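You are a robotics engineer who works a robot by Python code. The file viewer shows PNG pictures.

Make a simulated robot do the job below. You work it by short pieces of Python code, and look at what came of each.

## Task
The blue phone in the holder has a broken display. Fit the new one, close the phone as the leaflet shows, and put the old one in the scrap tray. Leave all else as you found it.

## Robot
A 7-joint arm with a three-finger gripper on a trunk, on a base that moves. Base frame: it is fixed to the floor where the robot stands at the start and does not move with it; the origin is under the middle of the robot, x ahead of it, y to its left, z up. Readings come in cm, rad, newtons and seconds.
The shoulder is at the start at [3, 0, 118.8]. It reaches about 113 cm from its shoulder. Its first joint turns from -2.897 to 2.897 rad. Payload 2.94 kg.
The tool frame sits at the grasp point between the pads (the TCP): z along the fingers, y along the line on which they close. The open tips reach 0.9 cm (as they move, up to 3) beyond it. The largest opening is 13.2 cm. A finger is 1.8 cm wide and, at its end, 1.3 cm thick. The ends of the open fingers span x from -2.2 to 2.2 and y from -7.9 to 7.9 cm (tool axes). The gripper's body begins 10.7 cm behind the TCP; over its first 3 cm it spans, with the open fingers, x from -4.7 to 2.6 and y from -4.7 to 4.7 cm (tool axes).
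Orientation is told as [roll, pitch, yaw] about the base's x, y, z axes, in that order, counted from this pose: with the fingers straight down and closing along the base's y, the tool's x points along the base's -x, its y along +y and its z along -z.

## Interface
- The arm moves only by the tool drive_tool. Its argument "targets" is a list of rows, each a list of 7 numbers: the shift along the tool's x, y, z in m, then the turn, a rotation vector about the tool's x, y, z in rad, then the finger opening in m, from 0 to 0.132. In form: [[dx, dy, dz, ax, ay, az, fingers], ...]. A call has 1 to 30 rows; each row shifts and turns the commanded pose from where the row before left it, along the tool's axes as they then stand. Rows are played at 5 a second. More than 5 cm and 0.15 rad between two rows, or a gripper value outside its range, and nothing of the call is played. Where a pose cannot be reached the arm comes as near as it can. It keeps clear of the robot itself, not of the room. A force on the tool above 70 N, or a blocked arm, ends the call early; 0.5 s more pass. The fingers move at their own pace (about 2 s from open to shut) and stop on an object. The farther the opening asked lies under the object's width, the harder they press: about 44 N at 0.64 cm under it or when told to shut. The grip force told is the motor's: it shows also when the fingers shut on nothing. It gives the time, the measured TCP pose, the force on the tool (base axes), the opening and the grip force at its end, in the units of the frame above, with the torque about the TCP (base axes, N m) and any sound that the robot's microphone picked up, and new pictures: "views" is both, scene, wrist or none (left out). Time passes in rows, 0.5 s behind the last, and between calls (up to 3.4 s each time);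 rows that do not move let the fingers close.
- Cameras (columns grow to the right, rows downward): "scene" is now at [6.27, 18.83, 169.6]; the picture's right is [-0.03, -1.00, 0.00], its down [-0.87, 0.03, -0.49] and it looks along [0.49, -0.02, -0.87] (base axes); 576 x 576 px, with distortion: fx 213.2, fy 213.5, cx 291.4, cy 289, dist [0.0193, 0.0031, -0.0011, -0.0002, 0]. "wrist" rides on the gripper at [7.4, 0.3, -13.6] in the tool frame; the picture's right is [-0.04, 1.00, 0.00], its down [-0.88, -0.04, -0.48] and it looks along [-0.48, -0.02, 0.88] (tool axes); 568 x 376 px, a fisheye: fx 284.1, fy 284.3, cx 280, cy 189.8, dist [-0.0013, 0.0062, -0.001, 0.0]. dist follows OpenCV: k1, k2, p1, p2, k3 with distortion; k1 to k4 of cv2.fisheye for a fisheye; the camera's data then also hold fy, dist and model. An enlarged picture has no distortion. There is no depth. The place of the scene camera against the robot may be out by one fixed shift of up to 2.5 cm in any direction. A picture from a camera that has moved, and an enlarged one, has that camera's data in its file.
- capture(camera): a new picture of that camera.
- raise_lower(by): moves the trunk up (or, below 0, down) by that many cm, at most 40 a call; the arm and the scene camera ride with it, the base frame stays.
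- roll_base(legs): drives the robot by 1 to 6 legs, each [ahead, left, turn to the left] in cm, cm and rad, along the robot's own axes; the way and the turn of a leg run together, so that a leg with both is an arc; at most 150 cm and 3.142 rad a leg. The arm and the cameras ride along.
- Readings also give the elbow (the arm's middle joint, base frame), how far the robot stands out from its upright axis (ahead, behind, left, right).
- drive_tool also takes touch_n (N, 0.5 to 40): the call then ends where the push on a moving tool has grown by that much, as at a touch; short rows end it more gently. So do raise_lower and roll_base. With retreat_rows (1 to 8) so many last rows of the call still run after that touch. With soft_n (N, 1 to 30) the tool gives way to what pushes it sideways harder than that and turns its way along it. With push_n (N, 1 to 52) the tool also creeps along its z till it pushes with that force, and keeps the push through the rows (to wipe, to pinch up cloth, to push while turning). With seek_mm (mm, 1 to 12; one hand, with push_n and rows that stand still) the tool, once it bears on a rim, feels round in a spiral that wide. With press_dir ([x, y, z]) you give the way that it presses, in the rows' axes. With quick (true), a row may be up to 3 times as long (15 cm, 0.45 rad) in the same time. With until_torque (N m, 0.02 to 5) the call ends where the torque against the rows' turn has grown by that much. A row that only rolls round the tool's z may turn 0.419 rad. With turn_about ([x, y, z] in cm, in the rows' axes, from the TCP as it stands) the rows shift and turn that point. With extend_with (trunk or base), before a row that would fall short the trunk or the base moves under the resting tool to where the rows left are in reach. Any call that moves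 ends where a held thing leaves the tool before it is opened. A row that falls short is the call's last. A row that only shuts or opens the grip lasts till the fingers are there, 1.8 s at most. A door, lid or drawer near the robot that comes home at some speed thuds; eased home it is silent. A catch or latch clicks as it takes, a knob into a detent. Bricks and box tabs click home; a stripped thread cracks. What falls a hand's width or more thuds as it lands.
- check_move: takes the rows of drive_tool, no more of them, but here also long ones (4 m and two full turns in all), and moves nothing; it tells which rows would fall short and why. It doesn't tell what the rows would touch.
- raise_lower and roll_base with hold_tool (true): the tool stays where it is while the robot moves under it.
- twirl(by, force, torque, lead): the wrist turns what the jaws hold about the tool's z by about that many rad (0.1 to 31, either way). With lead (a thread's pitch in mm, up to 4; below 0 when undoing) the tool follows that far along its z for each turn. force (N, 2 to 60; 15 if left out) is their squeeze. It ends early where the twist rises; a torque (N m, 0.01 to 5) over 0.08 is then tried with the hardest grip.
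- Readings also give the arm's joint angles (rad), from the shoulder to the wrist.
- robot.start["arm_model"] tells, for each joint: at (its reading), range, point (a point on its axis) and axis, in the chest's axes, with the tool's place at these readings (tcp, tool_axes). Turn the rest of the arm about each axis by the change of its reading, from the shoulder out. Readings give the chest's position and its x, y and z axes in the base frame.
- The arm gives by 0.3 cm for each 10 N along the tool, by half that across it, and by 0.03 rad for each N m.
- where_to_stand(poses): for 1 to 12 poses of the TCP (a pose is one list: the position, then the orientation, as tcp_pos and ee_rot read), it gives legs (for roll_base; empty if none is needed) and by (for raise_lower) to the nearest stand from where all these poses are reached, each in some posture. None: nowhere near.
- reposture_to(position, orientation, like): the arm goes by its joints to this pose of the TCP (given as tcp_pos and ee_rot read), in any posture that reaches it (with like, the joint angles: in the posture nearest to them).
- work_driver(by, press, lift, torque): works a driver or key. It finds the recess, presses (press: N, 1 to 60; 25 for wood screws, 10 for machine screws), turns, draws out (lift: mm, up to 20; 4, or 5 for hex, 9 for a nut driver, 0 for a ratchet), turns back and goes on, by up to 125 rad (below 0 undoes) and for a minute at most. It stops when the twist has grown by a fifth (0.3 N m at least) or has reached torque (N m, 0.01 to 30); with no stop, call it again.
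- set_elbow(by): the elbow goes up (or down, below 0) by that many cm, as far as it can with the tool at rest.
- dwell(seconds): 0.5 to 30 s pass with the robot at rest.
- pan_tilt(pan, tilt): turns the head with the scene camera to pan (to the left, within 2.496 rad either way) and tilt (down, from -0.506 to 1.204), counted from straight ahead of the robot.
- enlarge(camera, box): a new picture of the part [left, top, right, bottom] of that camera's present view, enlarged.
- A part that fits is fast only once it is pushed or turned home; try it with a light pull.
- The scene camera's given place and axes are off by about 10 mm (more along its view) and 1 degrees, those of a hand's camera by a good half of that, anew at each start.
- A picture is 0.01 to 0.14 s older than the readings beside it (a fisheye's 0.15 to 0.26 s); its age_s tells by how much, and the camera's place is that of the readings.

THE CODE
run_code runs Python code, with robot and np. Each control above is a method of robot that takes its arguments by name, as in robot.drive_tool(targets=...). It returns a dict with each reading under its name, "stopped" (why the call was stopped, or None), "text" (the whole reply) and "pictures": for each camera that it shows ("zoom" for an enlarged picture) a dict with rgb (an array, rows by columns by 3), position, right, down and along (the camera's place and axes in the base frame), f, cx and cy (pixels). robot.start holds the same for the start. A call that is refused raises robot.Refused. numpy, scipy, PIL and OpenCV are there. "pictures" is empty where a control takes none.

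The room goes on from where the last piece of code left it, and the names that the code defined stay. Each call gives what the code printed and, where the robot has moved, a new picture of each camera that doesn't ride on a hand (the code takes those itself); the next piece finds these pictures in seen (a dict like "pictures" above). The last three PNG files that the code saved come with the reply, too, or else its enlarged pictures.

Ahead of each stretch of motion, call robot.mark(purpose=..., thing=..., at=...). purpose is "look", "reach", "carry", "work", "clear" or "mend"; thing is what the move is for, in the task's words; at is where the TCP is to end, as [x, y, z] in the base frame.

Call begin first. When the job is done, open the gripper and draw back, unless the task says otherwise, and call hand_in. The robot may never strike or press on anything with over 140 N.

Request:
begin()

```text
The code runs in /workdir/runs/start0.
t: 0.0
tcp_pos: [49.76, -4.58, 101.58]
ee_rot: [0.0, 0.001, 0.001]
wrist_force: [-0.4, -0.7, -0.2]
torque: [0.0, -0.01, -0.03]
gripper_width: 13.2
gripper_force: 0.1
joint angles: [0.098, 0.079, 0.475, 1.897, 0.0, 0.688, -0.099]
elbow: [20.01, -1.63, 157.76]
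trunk travel left (down, up): [-25.2, 28.8]
robot x, y, heading: [0.09, 0.21, 0.002]
stands out: [55.4, 27.0, 27.2, 27.0]
chest position: [0.58, 0.07, 118.65]
chest axes: [[1.0, 0.0, -0.0038], [0.0, 1.0, -0.0006], [0.0038, 0.0006, 1.0]]
head pan, tilt: [-0.031, 1.052]
at 0 s; pictures: scene
```

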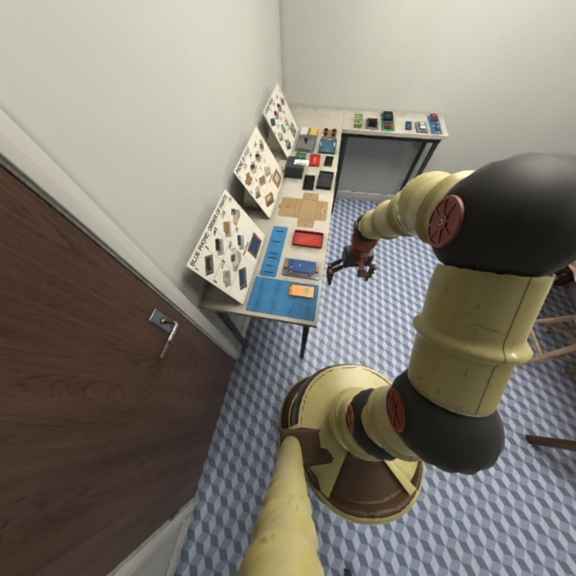

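```python
import numpy as np, cv2
from PIL import Image
print(robot.start.keys())
print(robot.start['arm_model'])
print({k:(v if k!='rgb' else v.shape) for k,v in robot.start['pictures']['scene'].items()})
r1=robot.enlarge(camera='scene', box=[180,185,300,305])
r2=robot.enlarge(camera='scene', box=[240,220,340,320])
r3=robot.capture(camera='wrist')
print(r1['text'])
print({k:(v if k!='rgb' else v.shape) for k,v in r1['pictures']['zoom'].items()})
print({k:(v if k!='rgb' else v.shape) for k,v in r3['pictures']['wrist'].items()})
Image.fromarray(r1['pictures']['zoom']['rgb']).save('a.png')
Image.fromarray(r2['pictures']['zoom']['rgb']).save('b.png')
Image.fromarray(r3['pictures']['wrist']['rgb']).save('c.png')
```

```text
dict_keys(['stopped', 'text', 't', 'tcp_pos', 'ee_rot', 'wrist_force', 'torque', 'gripper_width', 'gripper_force', 'joint angles', 'elbow', 'trunk travel left (down, up)', 'robot x, y, heading', 'stands out', 'chest position', 'chest axes', 'head pan, tilt', 'pictures', 'arm_model'])
{'at': [0.09844, 0.07941, 0.47421, 1.89717, 0.00035, 0.68801, -0.09861], 'range': [[-2.86234, 2.86234], [-1.46608, 2.05949], [-0.45379, 1.65806], [0.03491, 2.56563], [-2.86234, 2.86234], [-2.00713, 2.00713], [-3.00197, 3.00197]], 'point': [[2.62, -0.06, -17.68], [2.55, -0.08, 0.12], [4.23, -0.26, 22.41], [19.38, -1.78, 39.31], [30.97, -2.91, 31.82], [48.86, -4.66, 10.25], [48.9, -4.65, 3.25]], 'axis': [[0.0038, 0.0006, -1.0], [0.0982, 0.9952, 0.001], [0.0982, 0.9952, 0.001], [0.0982, 0.9952, 0.001], [0.637, -0.0621, -0.7683], [0.0985, 0.9951, 0.0012], [0.0067, 0.0006, -1.0]], 'slides': [False, False, False, False, False, False, False], 'tcp': [49.03, -4.64, -16.55], 'tool_axes': [[-1.0, 0.0, -0.0067], [0.0, 1.0, 0.0006], [0.0067, 0.0006, -1.0]]}
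{'position': array([  6.27,  18.83, 169.6 ]), 'right': array([-3.200e-02, -9.995e-01,  8.000e-04]), 'down': array([-0.8698,  0.0274, -0.4926]), 'along': array([ 0.4923, -0.0164, -0.8703]), 'f': 213.2, 'cx': 291.4, 'cy': 289.0, 'fy': 213.5, 'dist': array([ 0.0193,  0.0031, -0.0011, -0.0002,  0.    ]), 'model': 'radial', 'age_s': 0.125, 'rgb': (576, 576, 3)}
4.82 times; it has an f, cx and cy of its own
{'position': array([  6.27,  18.83, 169.6 ]), 'right': array([-3.200e-02, -9.995e-01,  8.000e-04]), 'down': array([-0.8698,  0.0274, -0.4926]), 'along': array([ 0.4923, -0.0164, -0.8703]), 'f': 1028.2, 'cx': 534.3, 'cy': 498.1, 'age_s': 0.125, 'rgb': (576, 576, 3)}
{'position': array([ 42.49,  -4.05, 115.17]), 'right': array([ 0.0436,  0.9991, -0.0016]), 'down': array([ 0.8789, -0.0376,  0.4754]), 'along': array([ 0.4749, -0.0222, -0.8797]), 'f': 284.1, 'cx': 280.0, 'cy': 189.8, 'fy': 284.3, 'dist': array([-0.0013,  0.0062, -0.001 ,  0.    ]), 'model': 'fisheye', 'age_s': 0.202, 'rgb': (376, 568, 3)}
at 0 s; pictures: a.png, b.png, c.png
```

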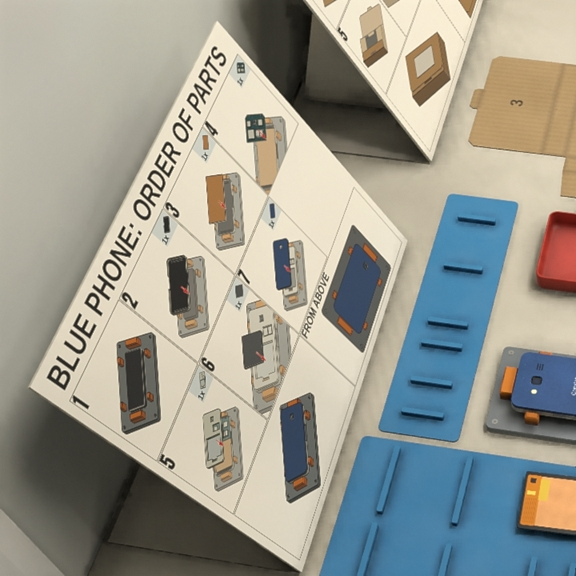

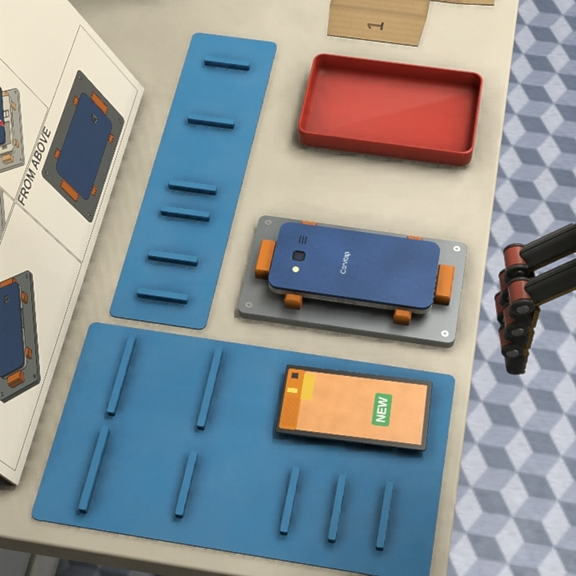

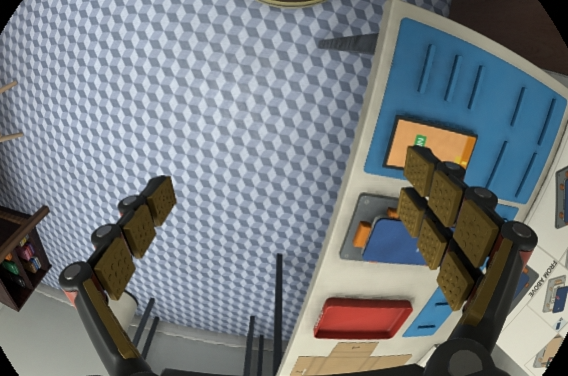

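```python
from scipy.spatial.transform import Rotation as Rot
def ray(cam,u,v):
    f=cam['f']; fy=cam.get('fy',f)
    K=np.array([[f,0,cam['cx']],[0,fy,cam['cy']],[0,0,1.]])
    p=np.array([[[u,v]]],float)
    if 'dist' in cam and cam.get('model')=='fisheye':
        x,y=cv2.fisheye.undistortPoints(p,K,np.array(cam['dist'],float)).ravel()
    elif 'dist' in cam:
        x,y=cv2.undistortPoints(p,K,np.array(cam['dist'],float)).ravel()
    else:
        x=(u-cam['cx'])/f; y=(v-cam['cy'])/fy
    d=x*np.array(cam['right'])+y*np.array(cam['down'])+np.array(cam['along'])
    return np.array(cam['position'],float), d/np.linalg.norm(d)
def hit(cam,u,v,z):
    o,d=ray(cam,u,v); return o+d*(z-o[2])/d[2]
def proj(cam,P):
    P=np.atleast_2d(np.array(P,float))-np.array(cam['position'])
    Rm=np.array([cam['right'],cam['down'],cam['along']])
    Q=P@Rm.T
    f=cam['f']; fy=cam.get('fy',f)
    if 'dist' in cam and cam.get('model')=='fisheye':
        r=np.hypot(Q[:,0],Q[:,1]); th=np.arctan2(r,Q[:,2]); k=cam['dist']
        td=th*(1+k[0]*th**2+k[1]*th**4+k[2]*th**6+k[3]*th**8)
        s=td/np.maximum(r,1e-9)
        return np.c_[f*s*Q[:,0]+cam['cx'],fy*s*Q[:,1]+cam['cy']]
    x=Q[:,0]/Q[:,2]; y=Q[:,1]/Q[:,2]
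    if 'dist' in cam:
        k1,k2,p1,p2,k3=cam['dist']; r2=x*x+y*y; s=1+k1*r2+k2*r2**2+k3*r2**3
        x,y=x*s+2*p1*x*y+p2*(r2+2*x*x), y*s+p1*(r2+2*y*y)+2*p2*x*y
    return np.c_[f*x+cam['cx'],fy*y+cam['cy']]
def tri(obs):
    A=np.zeros((3,3));b=np.zeros(3);rs=[]
    for cam,u,v in obs:
        o,d=ray(cam,u,v);M=np.eye(3)-np.outer(d,d);A+=M;b+=M@o;rs.append((o,M))
    p=np.linalg.solve(A,b)
    return p,[float(np.linalg.norm(M@(p-o))) for o,M in rs]
def zoom(cam,box): return robot.enlarge(camera=cam,box=[int(round(b)) for b in box])['pictures']['zoom']
def save(a,n): Image.fromarray(a['rgb'] if isinstance(a,dict) else a).save(n)
S0=robot.start['pictures']['scene']; Z1=r1['pictures']['zoom']; Z2=r2['pictures']['zoom']; W0=r3['pictures']['wrist']
# leaflet mosaic
src=np.float32([[29,387],[218,20],[407,241],[302,572]])
Wd,Hd=1600,1100
dst=np.float32([[0,0],[Wd,0],[Wd,Hd],[0,Hd]])
H=cv2.getPerspectiveTransform(dst,src)
gx,gy=np.meshgrid(np.arange(Wd),np.arange(Hd))
q=H@np.stack([gx.ravel(),gy.ravel(),np.ones(gx.size)]);q=q[:2]/q[2]
xn=(q[0]-Z1['cx'])/Z1['f'];yn=(q[1]-Z1['cy'])/Z1['f']
acc=np.zeros((Hd,Wd,3));wt=np.zeros((Hd,Wd,1))
for x0 in (180,205,225):
  for y0 in (185,215,240,260):
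    z=zoom('scene',[x0,y0,x0+50,y0+50])
    mx=(xn*z['f']+z['cx']).reshape(Hd,Wd).astype('f4');my=(yn*z['f']+z['cy']).reshape(Hd,Wd).astype('f4')
    m=((mx>2)&(my>2)&(mx<z['rgb'].shape[1]-3)&(my<z['rgb'].shape[0]-3))[...,None]
    acc+=cv2.remap(z['rgb'],mx,my,cv2.INTER_CUBIC)*m;wt+=m
leaf=(acc/np.maximum(wt,1)).astype('u1')
save(leaf,'a.png')
print(z['f'],z['rgb'].shape)
```

```text
2460.1 (576, 576, 3)
at 0 s; pictures: a.png
```

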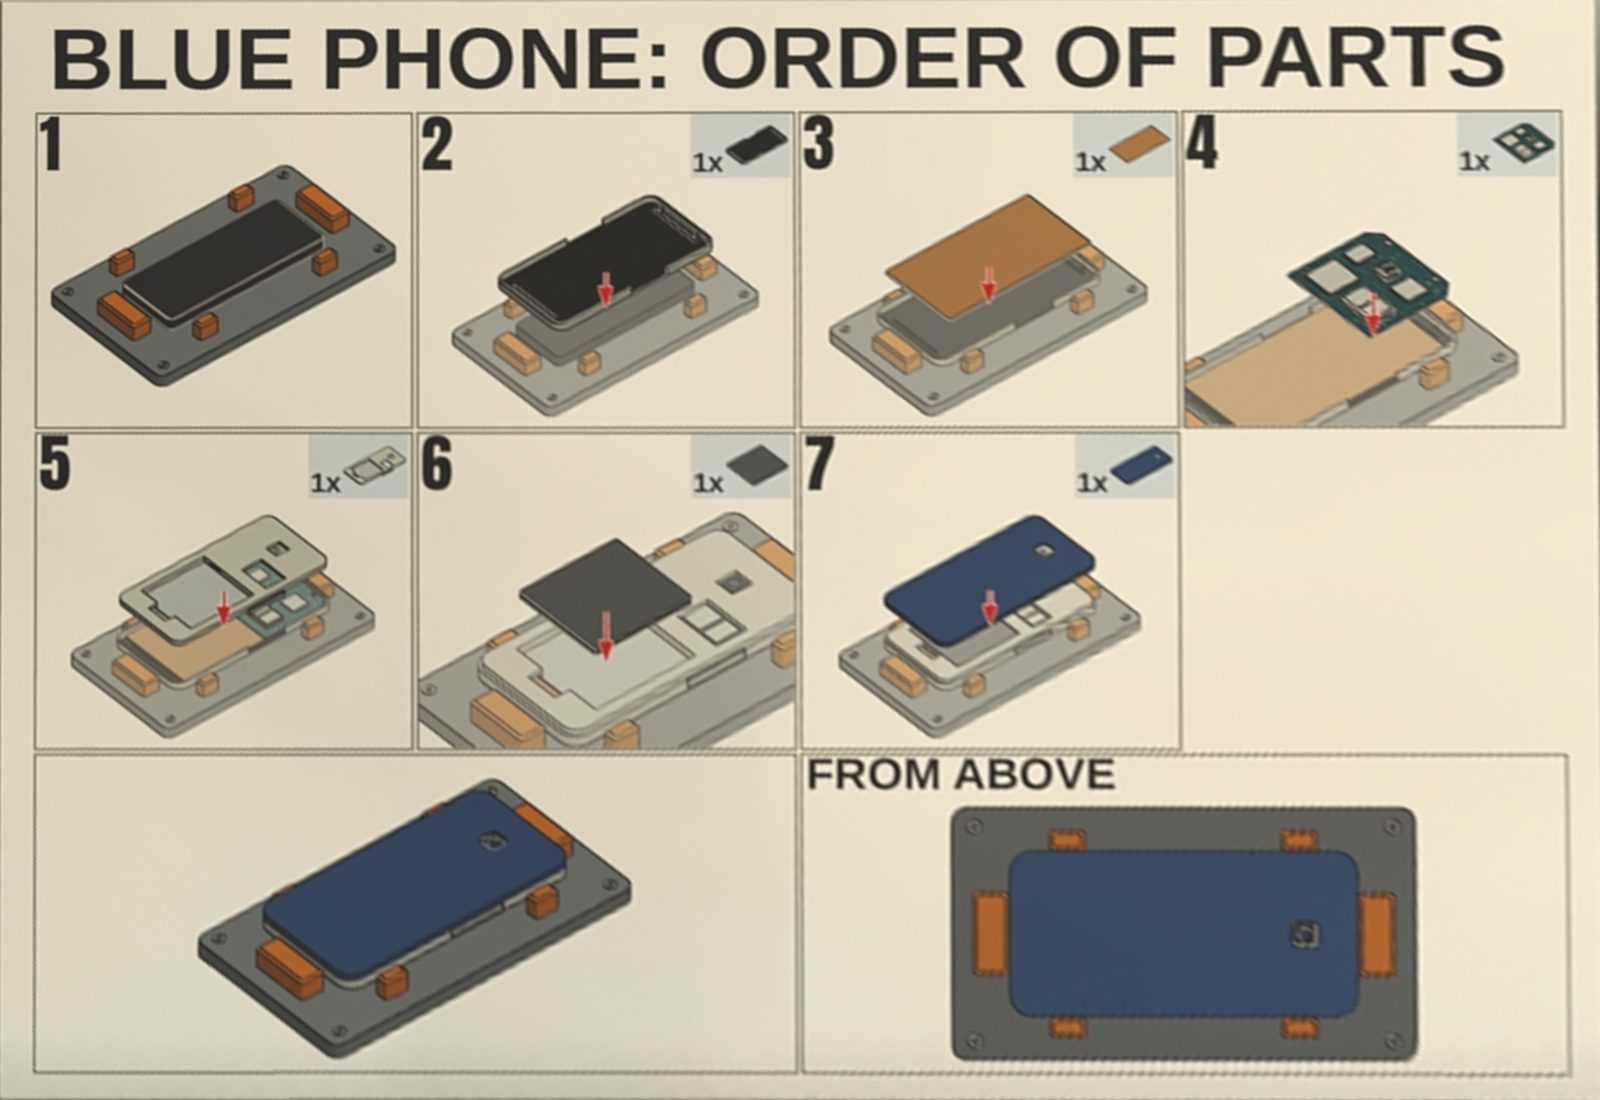

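```python
Zp=zoom('scene',[278,246,322,290])
Zn=zoom('scene',[280,272,324,316])
Zw=zoom('wrist',[330,100,510,280])
def up(a,k=2): 
    a=a['rgb'] if isinstance(a,dict) else a
    return cv2.resize(a,None,fx=k,fy=k,interpolation=cv2.INTER_CUBIC)
save(up(Zp),'a.png');save(up(Zn),'b.png');save(up(Zw),'c.png')
print({k:(v if k!='rgb' else v.shape) for k,v in Zw.items()})
```

```text
{'position': array([ 42.49,  -4.05, 115.17]), 'right': array([ 0.0436,  0.9991, -0.0016]), 'down': array([ 0.8789, -0.0376,  0.4754]), 'along': array([ 0.4749, -0.0222, -0.8797]), 'f': 616.7, 'cx': -109.8, 'cy': 283.3, 'age_s': 0.202, 'rgb': (568, 568, 3)}
at 0 s; pictures: a.png, b.png, c.png
```

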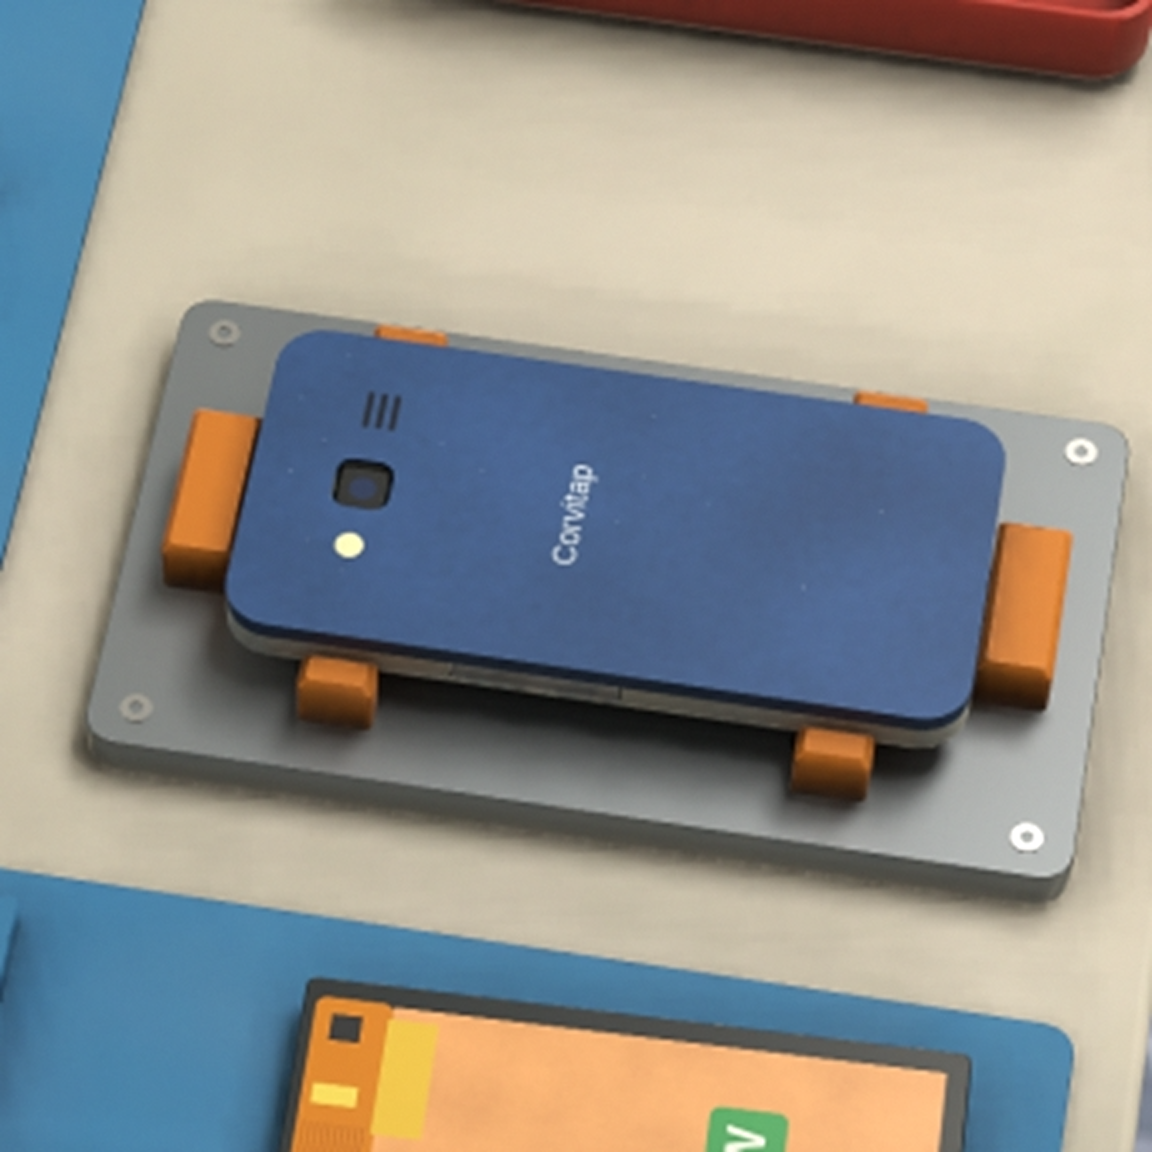

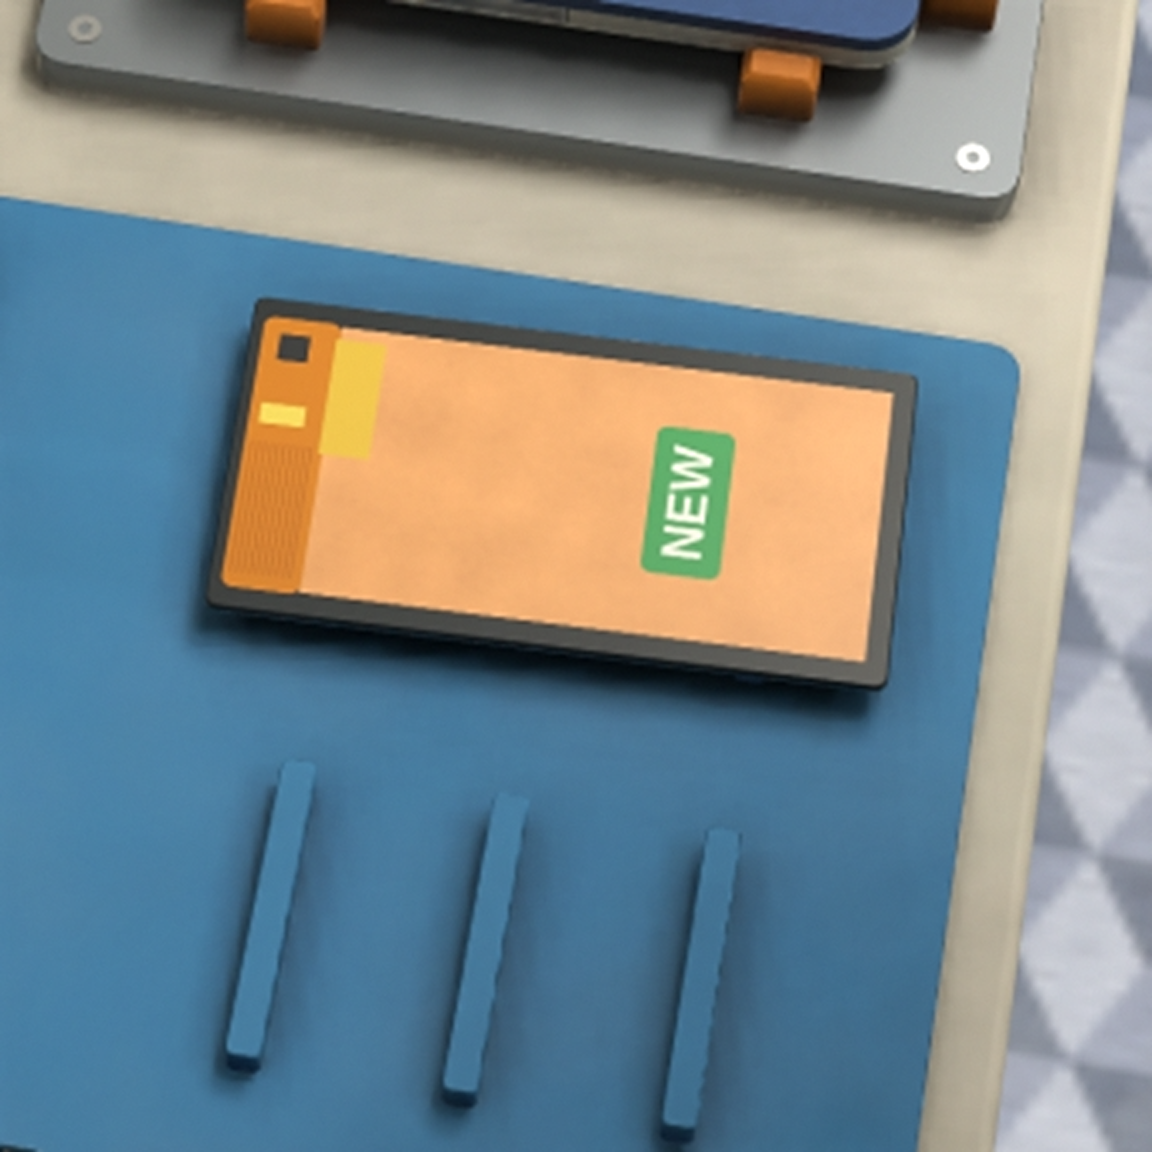

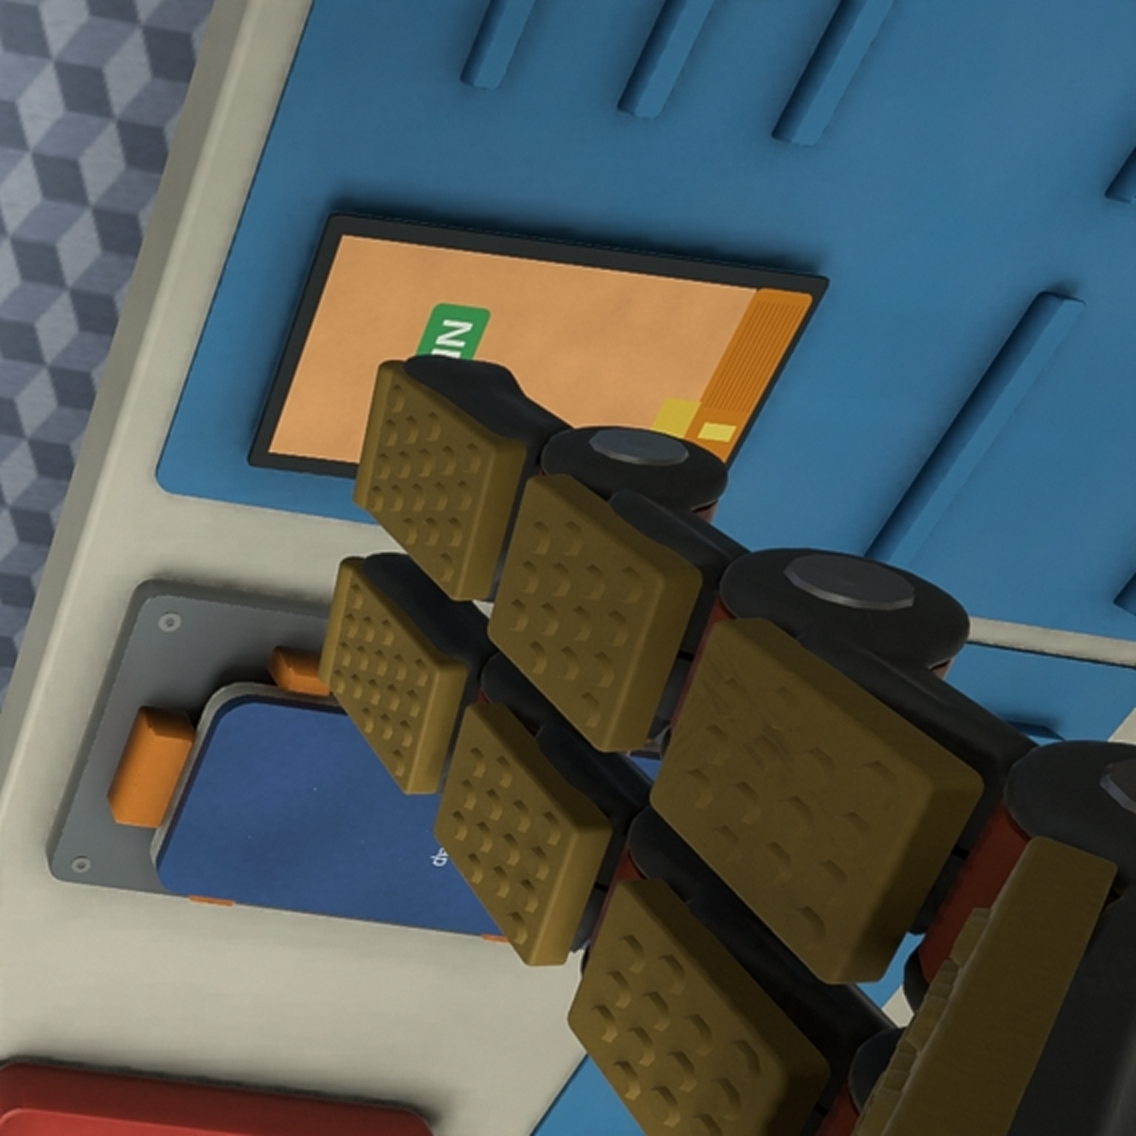

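```python
np.set_printoptions(precision=3,suppress=True,linewidth=150)
def h2(u,v,k=2): return ((u+.5)/k-.5,(v+.5)/k-.5)
for a,b in [((Zp,1026,836),(169,622)),((Zp,1080,450),(80,864)),((Zn,866,661),(342,235)),((Zn,893,394),(268,452)),((Zn,299,593),(757,289)),((Zn,282,414),(717,432))]:
    print(tri([(a[0],*h2(a[1],a[2])),(Zw,*h2(*b))]))
```

```text
(array([58.989,  5.288, 87.195]), [0.5853969413300552, 0.585396941330064])
(array([66.608,  3.516, 87.95 ]), [0.5129930752278953, 0.5129930752279134])
(array([49.257,  8.125, 86.749]), [0.5382370368067416, 0.5382370368067306])
(array([54.362,  7.178, 86.973]), [0.5932219166451129, 0.5932219166451094])
(array([50.662, 17.514, 87.291]), [0.6066874719399926, 0.6066874719399864])
(array([54.074, 17.64 , 87.42 ]), [0.6149061473580779, 0.6149061473580738])
at 0 s; pictures: none, as the robot has not moved
```

```python
def ortho(cams,x0,x1,y0,y1,z,ppc,grid=5,T=None):
    # picture: right = +x, up = +y ; T=(origin xy, angle) optional local frame
    xs=np.arange(x0,x1,1/ppc); ys=np.arange(y1,y0,-1/ppc)
    X,Y=np.meshgrid(xs,ys)
    P=np.c_[X.ravel(),Y.ravel(),np.full(X.size,z)]
    if T is not None:
        c,s=np.cos(T[1]),np.sin(T[1]); P[:,:2]=P[:,:2]@np.array([[c,s],[-s,c]])+np.array(T[0])
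    out=np.zeros(X.shape+(3,),'u1')
    if isinstance(cams,dict): cams=[cams]
    for cam in cams:
        uv=proj(cam,P).astype('f4'); mx=uv[:,0].reshape(X.shape); my=uv[:,1].reshape(X.shape)
        h,w=cam['rgb'].shape[:2]
        m=(mx>1)&(my>1)&(mx<w-2)&(my<h-2)
        im=cv2.remap(cam['rgb'],mx,my,cv2.INTER_CUBIC); out[m]=im[m]
    if grid:
        ov=out.copy()
        for gx in np.arange(np.ceil(x0/grid)*grid,x1,grid):
            u=int(round((gx-x0)*ppc)); cv2.line(ov,(u,0),(u,out.shape[0]),(0,255,0),1)
        for gy in np.arange(np.ceil(y0/grid)*grid,y1,grid):
            v=int(round((y1-gy)*ppc)); cv2.line(ov,(0,v),(out.shape[1],v),(0,255,0),1)
        out=cv2.addWeighted(out,.7,ov,.3,0)
        for gx in np.arange(np.ceil(x0/grid)*grid,x1,grid):
            cv2.putText(out,'%g'%gx,(int(round((gx-x0)*ppc))+2,12),0,.45,(255,0,255),1)
        for gy in np.arange(np.ceil(y0/grid)*grid,y1,grid):
            cv2.putText(out,'%g'%gy,(2,int(round((y1-gy)*ppc))-2),0,.45,(255,0,255),1)
    return out
Zall=zoom('scene',[180,160,350,330])
save(ortho([S0,Zall,Z2,Zp,Zn],30,100,-10,60,86.5,16),'a.png')
Zo=zoom('scene',[225,80,345,220]); save(up(Zo),'b.png')
Zg=zoom('scene',[315,225,390,300]); save(up(Zg),'c.png')
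```

```text
at 0 s; pictures: a.png, b.png, c.png
```

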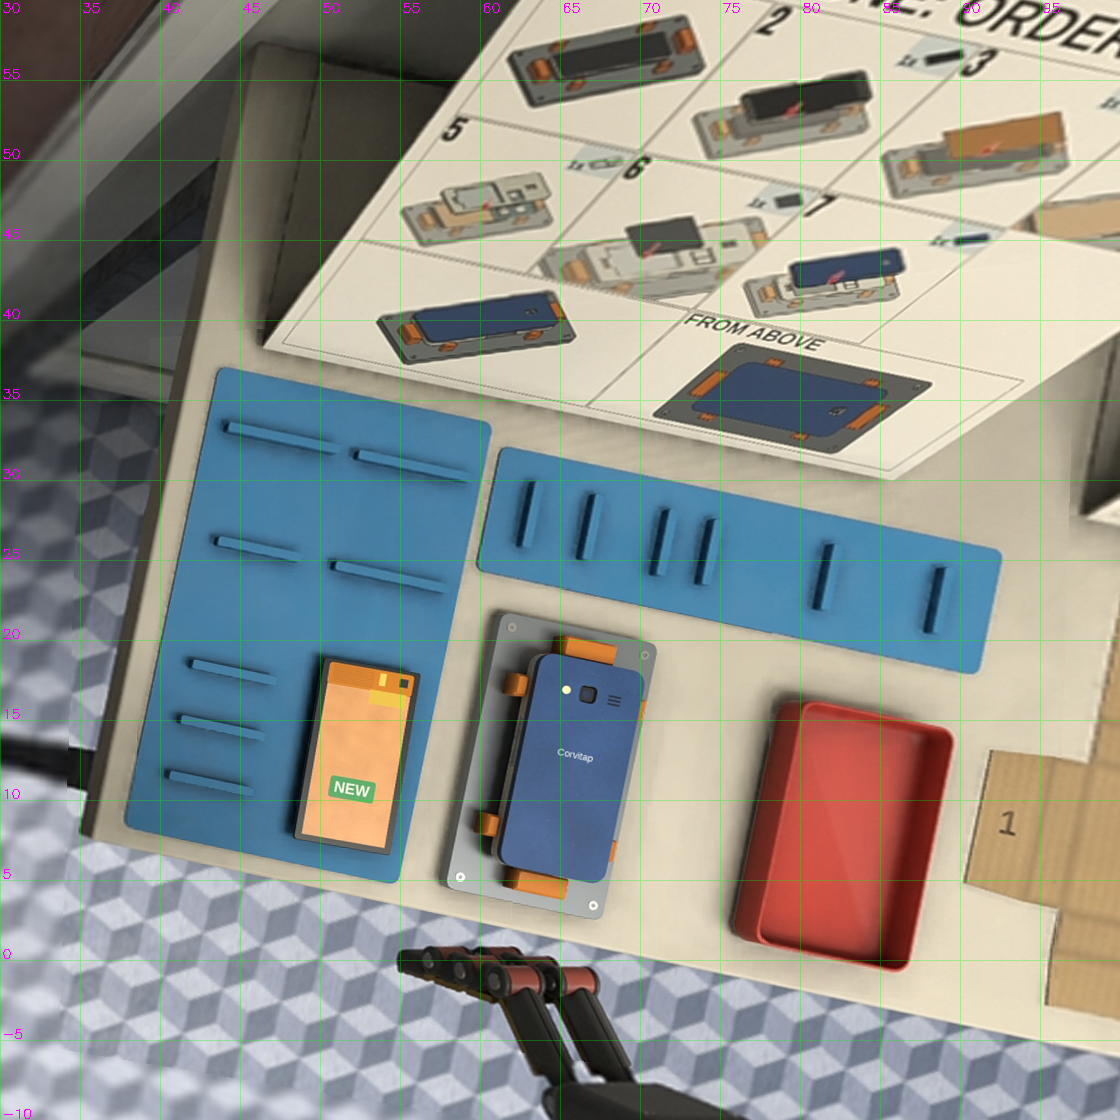

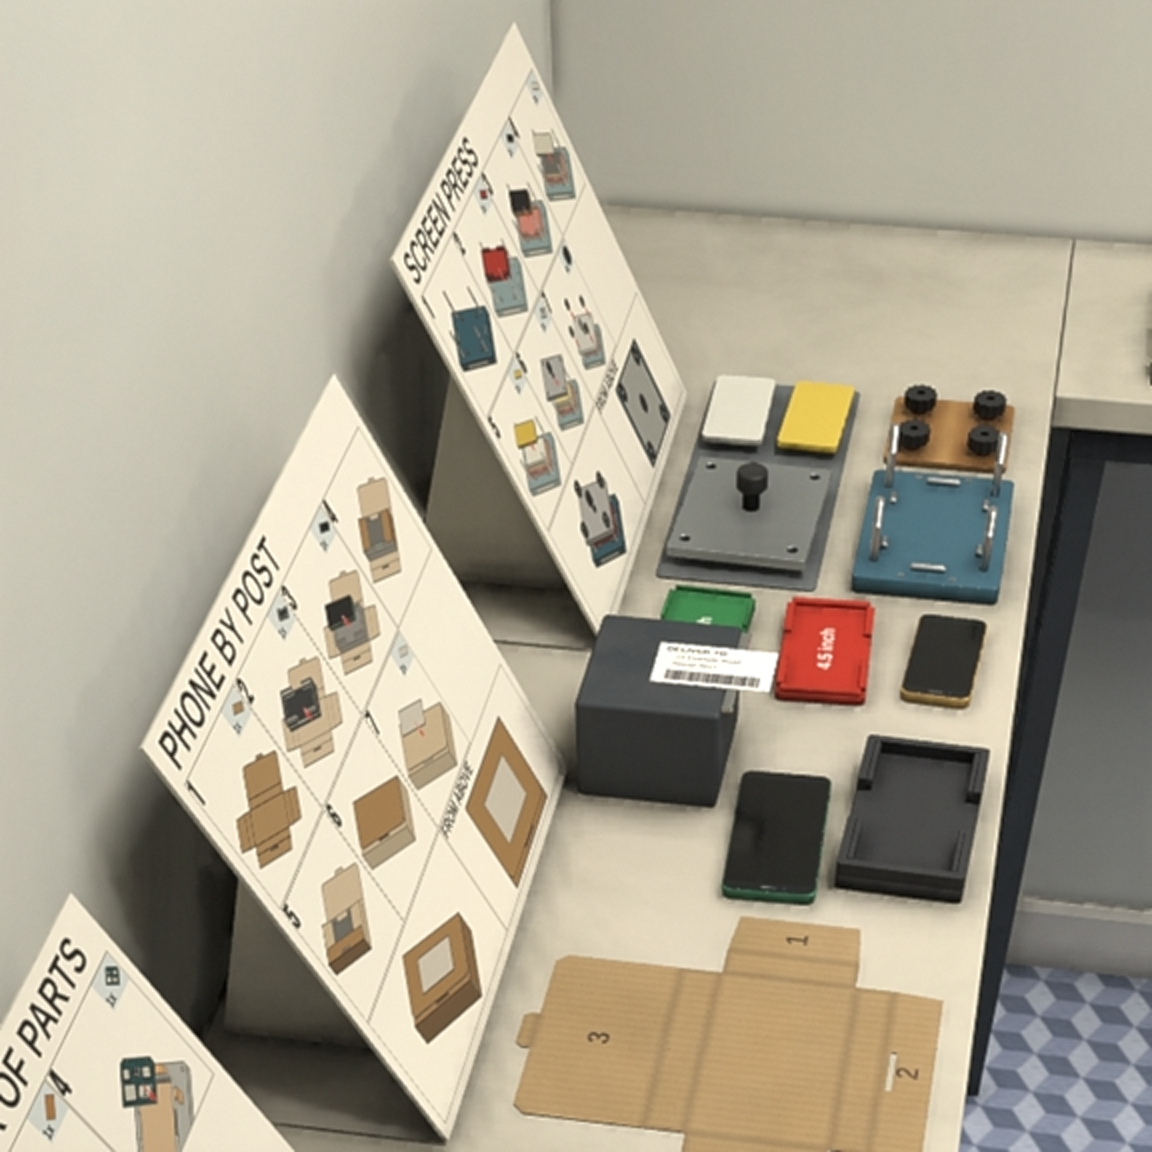

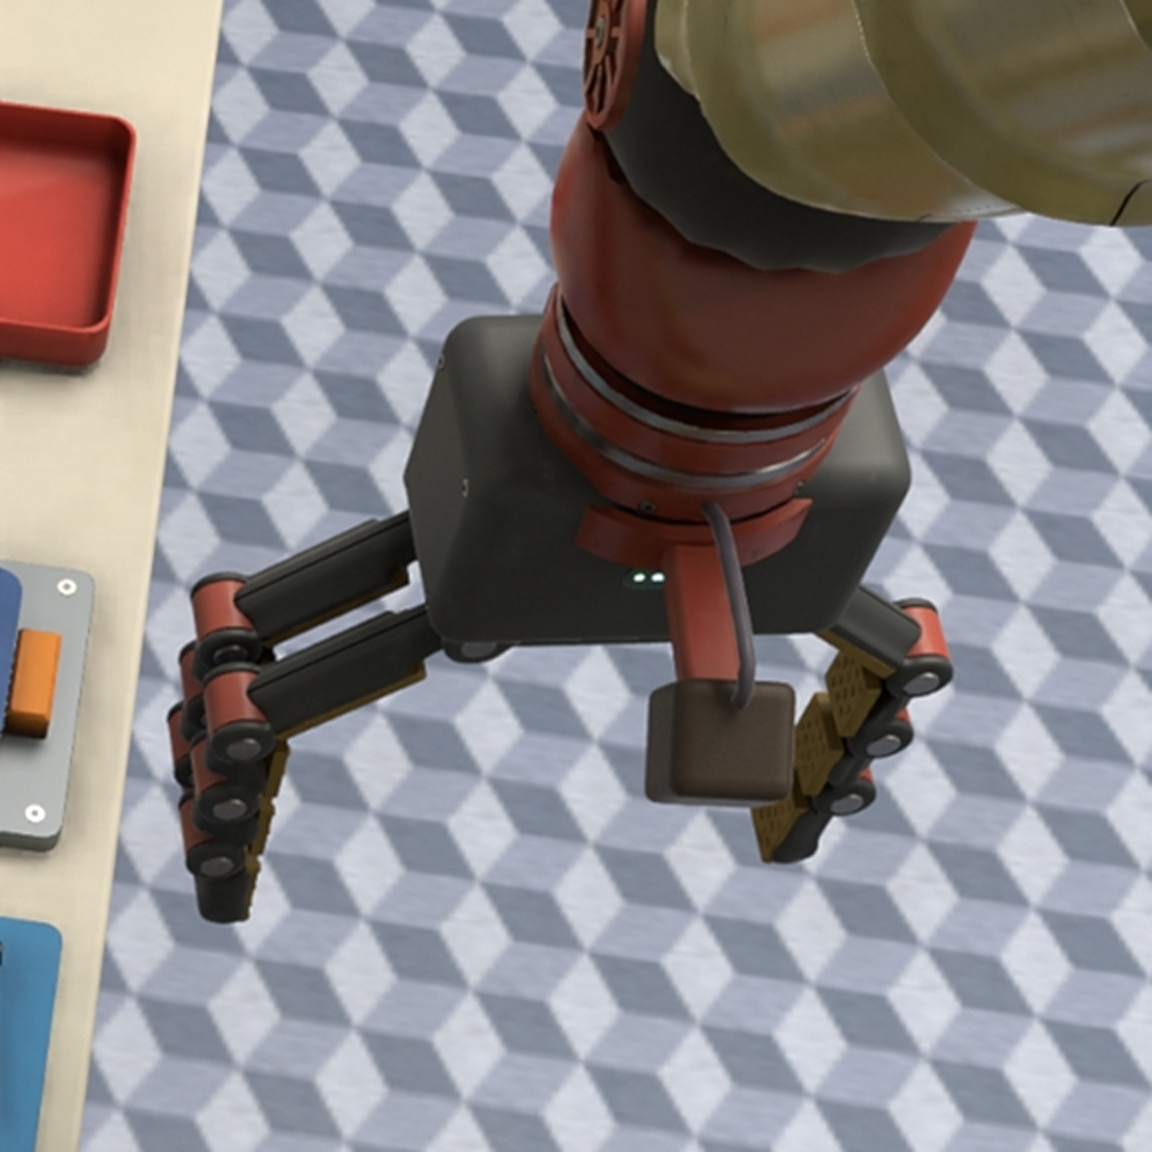

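```python
import time
R0=np.diag([-1.,1,-1])
def Rof(e): return Rot.from_euler('xyz',e).as_matrix()@R0
def eof(R): return Rot.from_matrix(R@R0).as_euler('xyz')
last=robot.start
def mosaic(cam='wrist',box=(90,20,490,370),tile=100,f=1500):
    base=robot.capture(camera=cam)['pictures'][cam]
    nx=int(np.ceil((box[2]-box[0]-tile)/(tile*0.8)))+1; ny=int(np.ceil((box[3]-box[1]-tile)/(tile*0.8)))+1
    zs=[zoom(cam,[x,y,x+tile,y+tile]) for x in np.linspace(box[0],box[2]-tile,nx) for y in np.linspace(box[1],box[3]-tile,ny)]
    ext=np.array([[-z['cx']/z['f'],-z['cy']/z['f'],(z['rgb'].shape[1]-z['cx'])/z['f'],(z['rgb'].shape[0]-z['cy'])/z['f']] for z in zs])
    x0,y0=ext[:,:2].min(0);x1,y1=ext[:,2:].max(0)
    Wd,Hd=int((x1-x0)*f),int((y1-y0)*f); cx,cy=round(-x0*f),round(-y0*f)
    acc=np.zeros((Hd,Wd,3),'f4');wt=np.zeros((Hd,Wd),'f4')
    for z in zs:
        s=f/z['f'];M=np.array([[s,0,cx-s*z['cx']],[0,s,cy-s*z['cy']]])
        h,w=z['rgb'].shape[:2]
        wy=np.clip((np.minimum(np.arange(h),np.arange(h)[::-1])-2)/30,0,1);wx=np.clip((np.minimum(np.arange(w),np.arange(w)[::-1])-2)/30,0,1)
        m=cv2.warpAffine(np.outer(wy,wx).astype('f4'),M,(Wd,Hd))
        acc+=cv2.warpAffine(z['rgb'],M,(Wd,Hd),flags=cv2.INTER_CUBIC)*m[...,None];wt+=m
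    out={k:zs[0][k] for k in('position','right','down','along')}
    out.update(f=f,cx=cx,cy=cy,rgb=np.clip(acc/np.maximum(wt,1e-6)[...,None],0,255).astype('u1'),raw=base,tcp=np.array(last['tcp_pos']),rot=np.array(last['ee_rot']),w=last['gripper_width'])
    return out
t0=time.time();M0=mosaic(box=(130,10,560,370));print(time.time()-t0,M0['rgb'].shape,M0['cx'],M0['cy'])
save(cv2.resize(M0['rgb'],None,fx=.35,fy=.35,interpolation=cv2.INTER_AREA),'a.png')
print(robot.start['tcp_pos'],robot.start['ee_rot'])
Rt=Rof(robot.start['ee_rot'])
print(Rt.T@(W0['position']-robot.start['tcp_pos']),Rt.T@W0['right'],Rt.T@W0['down'],Rt.T@W0['along'])
d=Rt.T@(np.array([63.5,12,100])-robot.start['tcp_pos'])/100
print(robot.check_move(targets=[[*d,0,0,-1.38,0.085]])['text'])
```

```text
40.29979085922241 (6433, 4275, 3) 1057 3216
[49.76, -4.58, 101.58] [0.0, 0.001, 0.001]
[  7.283   0.537 -13.583] [-0.045  0.999  0.002] [-0.878 -0.038 -0.476] [-0.476 -0.023  0.879]
every row is in reach
at 0 s; pictures: scene
```

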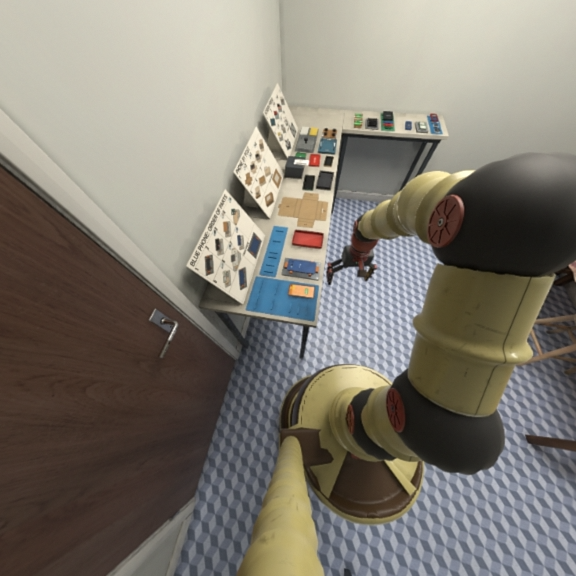

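```python
cmdP=np.array(robot.start['tcp_pos'],float); cmdR=Rof([0,0,0]); cmdW=13.2
LOG=[]
def rows_to(wps,P=None,R=None,W=None):
    # wps: list of (pos, R, width, max cm per row[, min rows])
    P=cmdP.copy() if P is None else P; R=cmdR.copy() if R is None else R; W=cmdW if W is None else W
    rows=[]
    for wp in wps:
        p,r,w,st=wp[:4]; p=P if p is None else np.array(p,float); r=R if r is None else r; w=W if w is None else w
        rv=Rot.from_matrix(R.T@r).as_rotvec()
        n=int(max(wp[4] if len(wp)>4 else 1,np.ceil(np.linalg.norm(p-P)/st-1e-6),np.ceil(np.linalg.norm(rv)/0.13)))
        Pa,Ra=P.copy(),R.copy()
        for i in range(1,n+1):
            pi=Pa+(p-Pa)*i/n; ri=Ra@Rot.from_rotvec(rv*i/n).as_matrix()
            rows.append([*(R.T@(pi-P)/100),*Rot.from_matrix(R.T@ri).as_rotvec(),w/100]); P,R=pi,ri
        W=w
    return [[float(x) for x in r] for r in rows],P,R,W
def go(wps,show=True,**kw):
    global cmdP,cmdR,cmdW,last
    rows,P,R,W=rows_to(wps)
    r=robot.drive_tool(targets=rows,views='wrist',**kw)
    cmdP,cmdR,cmdW=P,R,W; last=r; LOG.append((P.copy(),R.copy(),W,r))
    if show:
        c=r['pictures']['wrist']
        print('cmd',P,eof(R),W,'| stopped',r['stopped']); print(r['text'] if show==2 else ' '.join(l for l in r['text'].split('\n') if not l.startswith(('elbow','trunk','robot x','stands','chest','head','joint'))))
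    return r
ANG=np.radians(-11.0)
robot.mark(purpose='reach',thing='back cover of the blue phone',at=[63.6,11.5,99])
r=go([([63.6,11.5,99],Rof([0,0,np.pi/2+ANG]),8.6,3)],show=2)
c=r['pictures']['wrist'];print({k:v for k,v in c.items() if k!='rgb'})
save(up(c),'a.png')
```

```text
cmd [63.6 11.5 99. ] [0.    0.    1.379] 8.6 | stopped None
t: 2.8
tcp_pos: [63.69, 11.61, 99.32]
ee_rot: [0.001, 0.002, 1.376]
wrist_force: [-1.0, -0.9, 0.4]
torque: [0.01, -0.03, 0.03]
gripper_width: 8.55
gripper_force: 0.0
joint angles: [-0.187, 0.415, 0.398, 1.51, -0.002, 0.817, -1.189]
elbow: [30.78, 5.4, 151.6]
joints allow a turn about the tool's z of: [4.189, -1.745]
trunk travel left (down, up): [-25.2, 28.8]
robot x, y, heading: [0.09, 0.21, 0.002]
stands out: [70.1, 27.0, 27.4, 27.0]
chest position: [0.64, 0.29, 118.73]
chest axes: [[1.0, 0.0, -0.0051], [0.0, 1.0, -0.0017], [0.0051, 0.0017, 1.0]]
head pan, tilt: [-0.031, 1.052]
{'position': array([ 61.87,   4.44, 112.8 ]), 'right': array([-0.972,  0.236,  0.003]), 'down': array([0.209, 0.855, 0.474]), 'along': array([ 0.109,  0.461, -0.88 ]), 'f': 284.1, 'cx': 280.0, 'cy': 189.8, 'fy': 284.3, 'dist': array([-0.001,  0.006, -0.001,  0.   ]), 'model': 'fisheye', 'age_s': 0.206}
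at 3 s; pictures: scene, a.png
```

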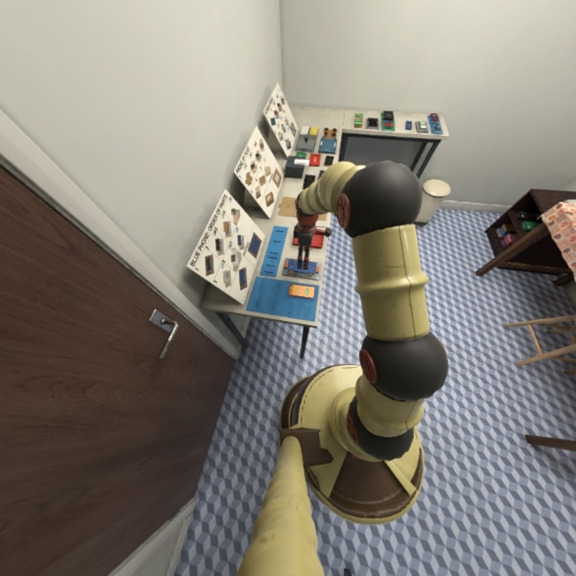

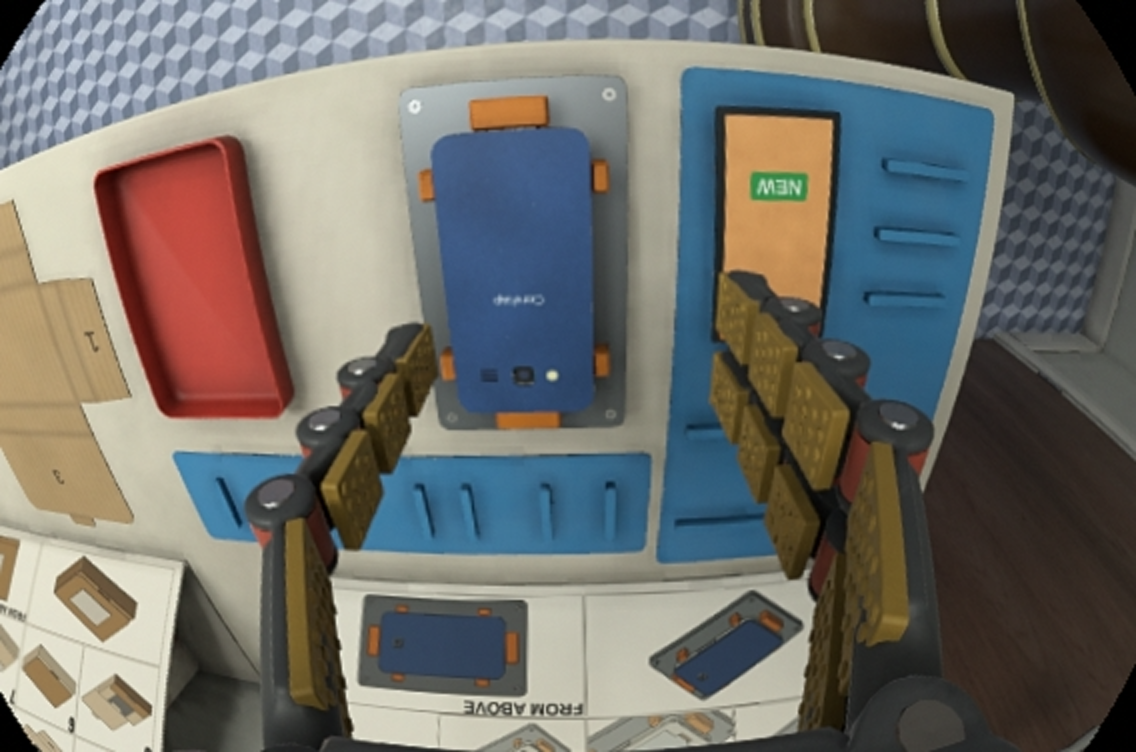

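```python
M1=mosaic(box=(40,10,510,310));print(M1['rgb'].shape,M1['cx'],M1['cy'])
def crop(M,u0,v0,u1,v1,k=1,grid=100):
    im=cv2.resize(M['rgb'][v0:v1,u0:u1],None,fx=k,fy=k,interpolation=cv2.INTER_CUBIC if k>=1 else cv2.INTER_AREA).copy()
    if grid:
        for u in range(int(np.ceil(u0/grid)*grid),u1,grid):
            x=int((u-u0+.5)*k-.5);cv2.line(im,(x,0),(x,8),(255,0,255),1);cv2.putText(im,str(u),(x+2,18),0,.4,(255,0,255),1)
        for v in range(int(np.ceil(v0/grid)*grid),v1,grid):
            y=int((v-v0+.5)*k-.5);cv2.line(im,(0,y),(8,y),(255,0,255),1);cv2.putText(im,str(v),(10,y+4),0,.4,(255,0,255),1)
    return im
save(ortho(M1,35,95,-3,40,86.5,22),'a.png')
save(ortho(M0,35,95,-3,40,86.5,22),'b.png')
Zs1=zoom('scene',[270,220,335,285]); save(up(Zs1),'c.png')
```

```text
(2690, 4032, 3) 2095 1653
at 3 s; pictures: a.png, b.png, c.png
```

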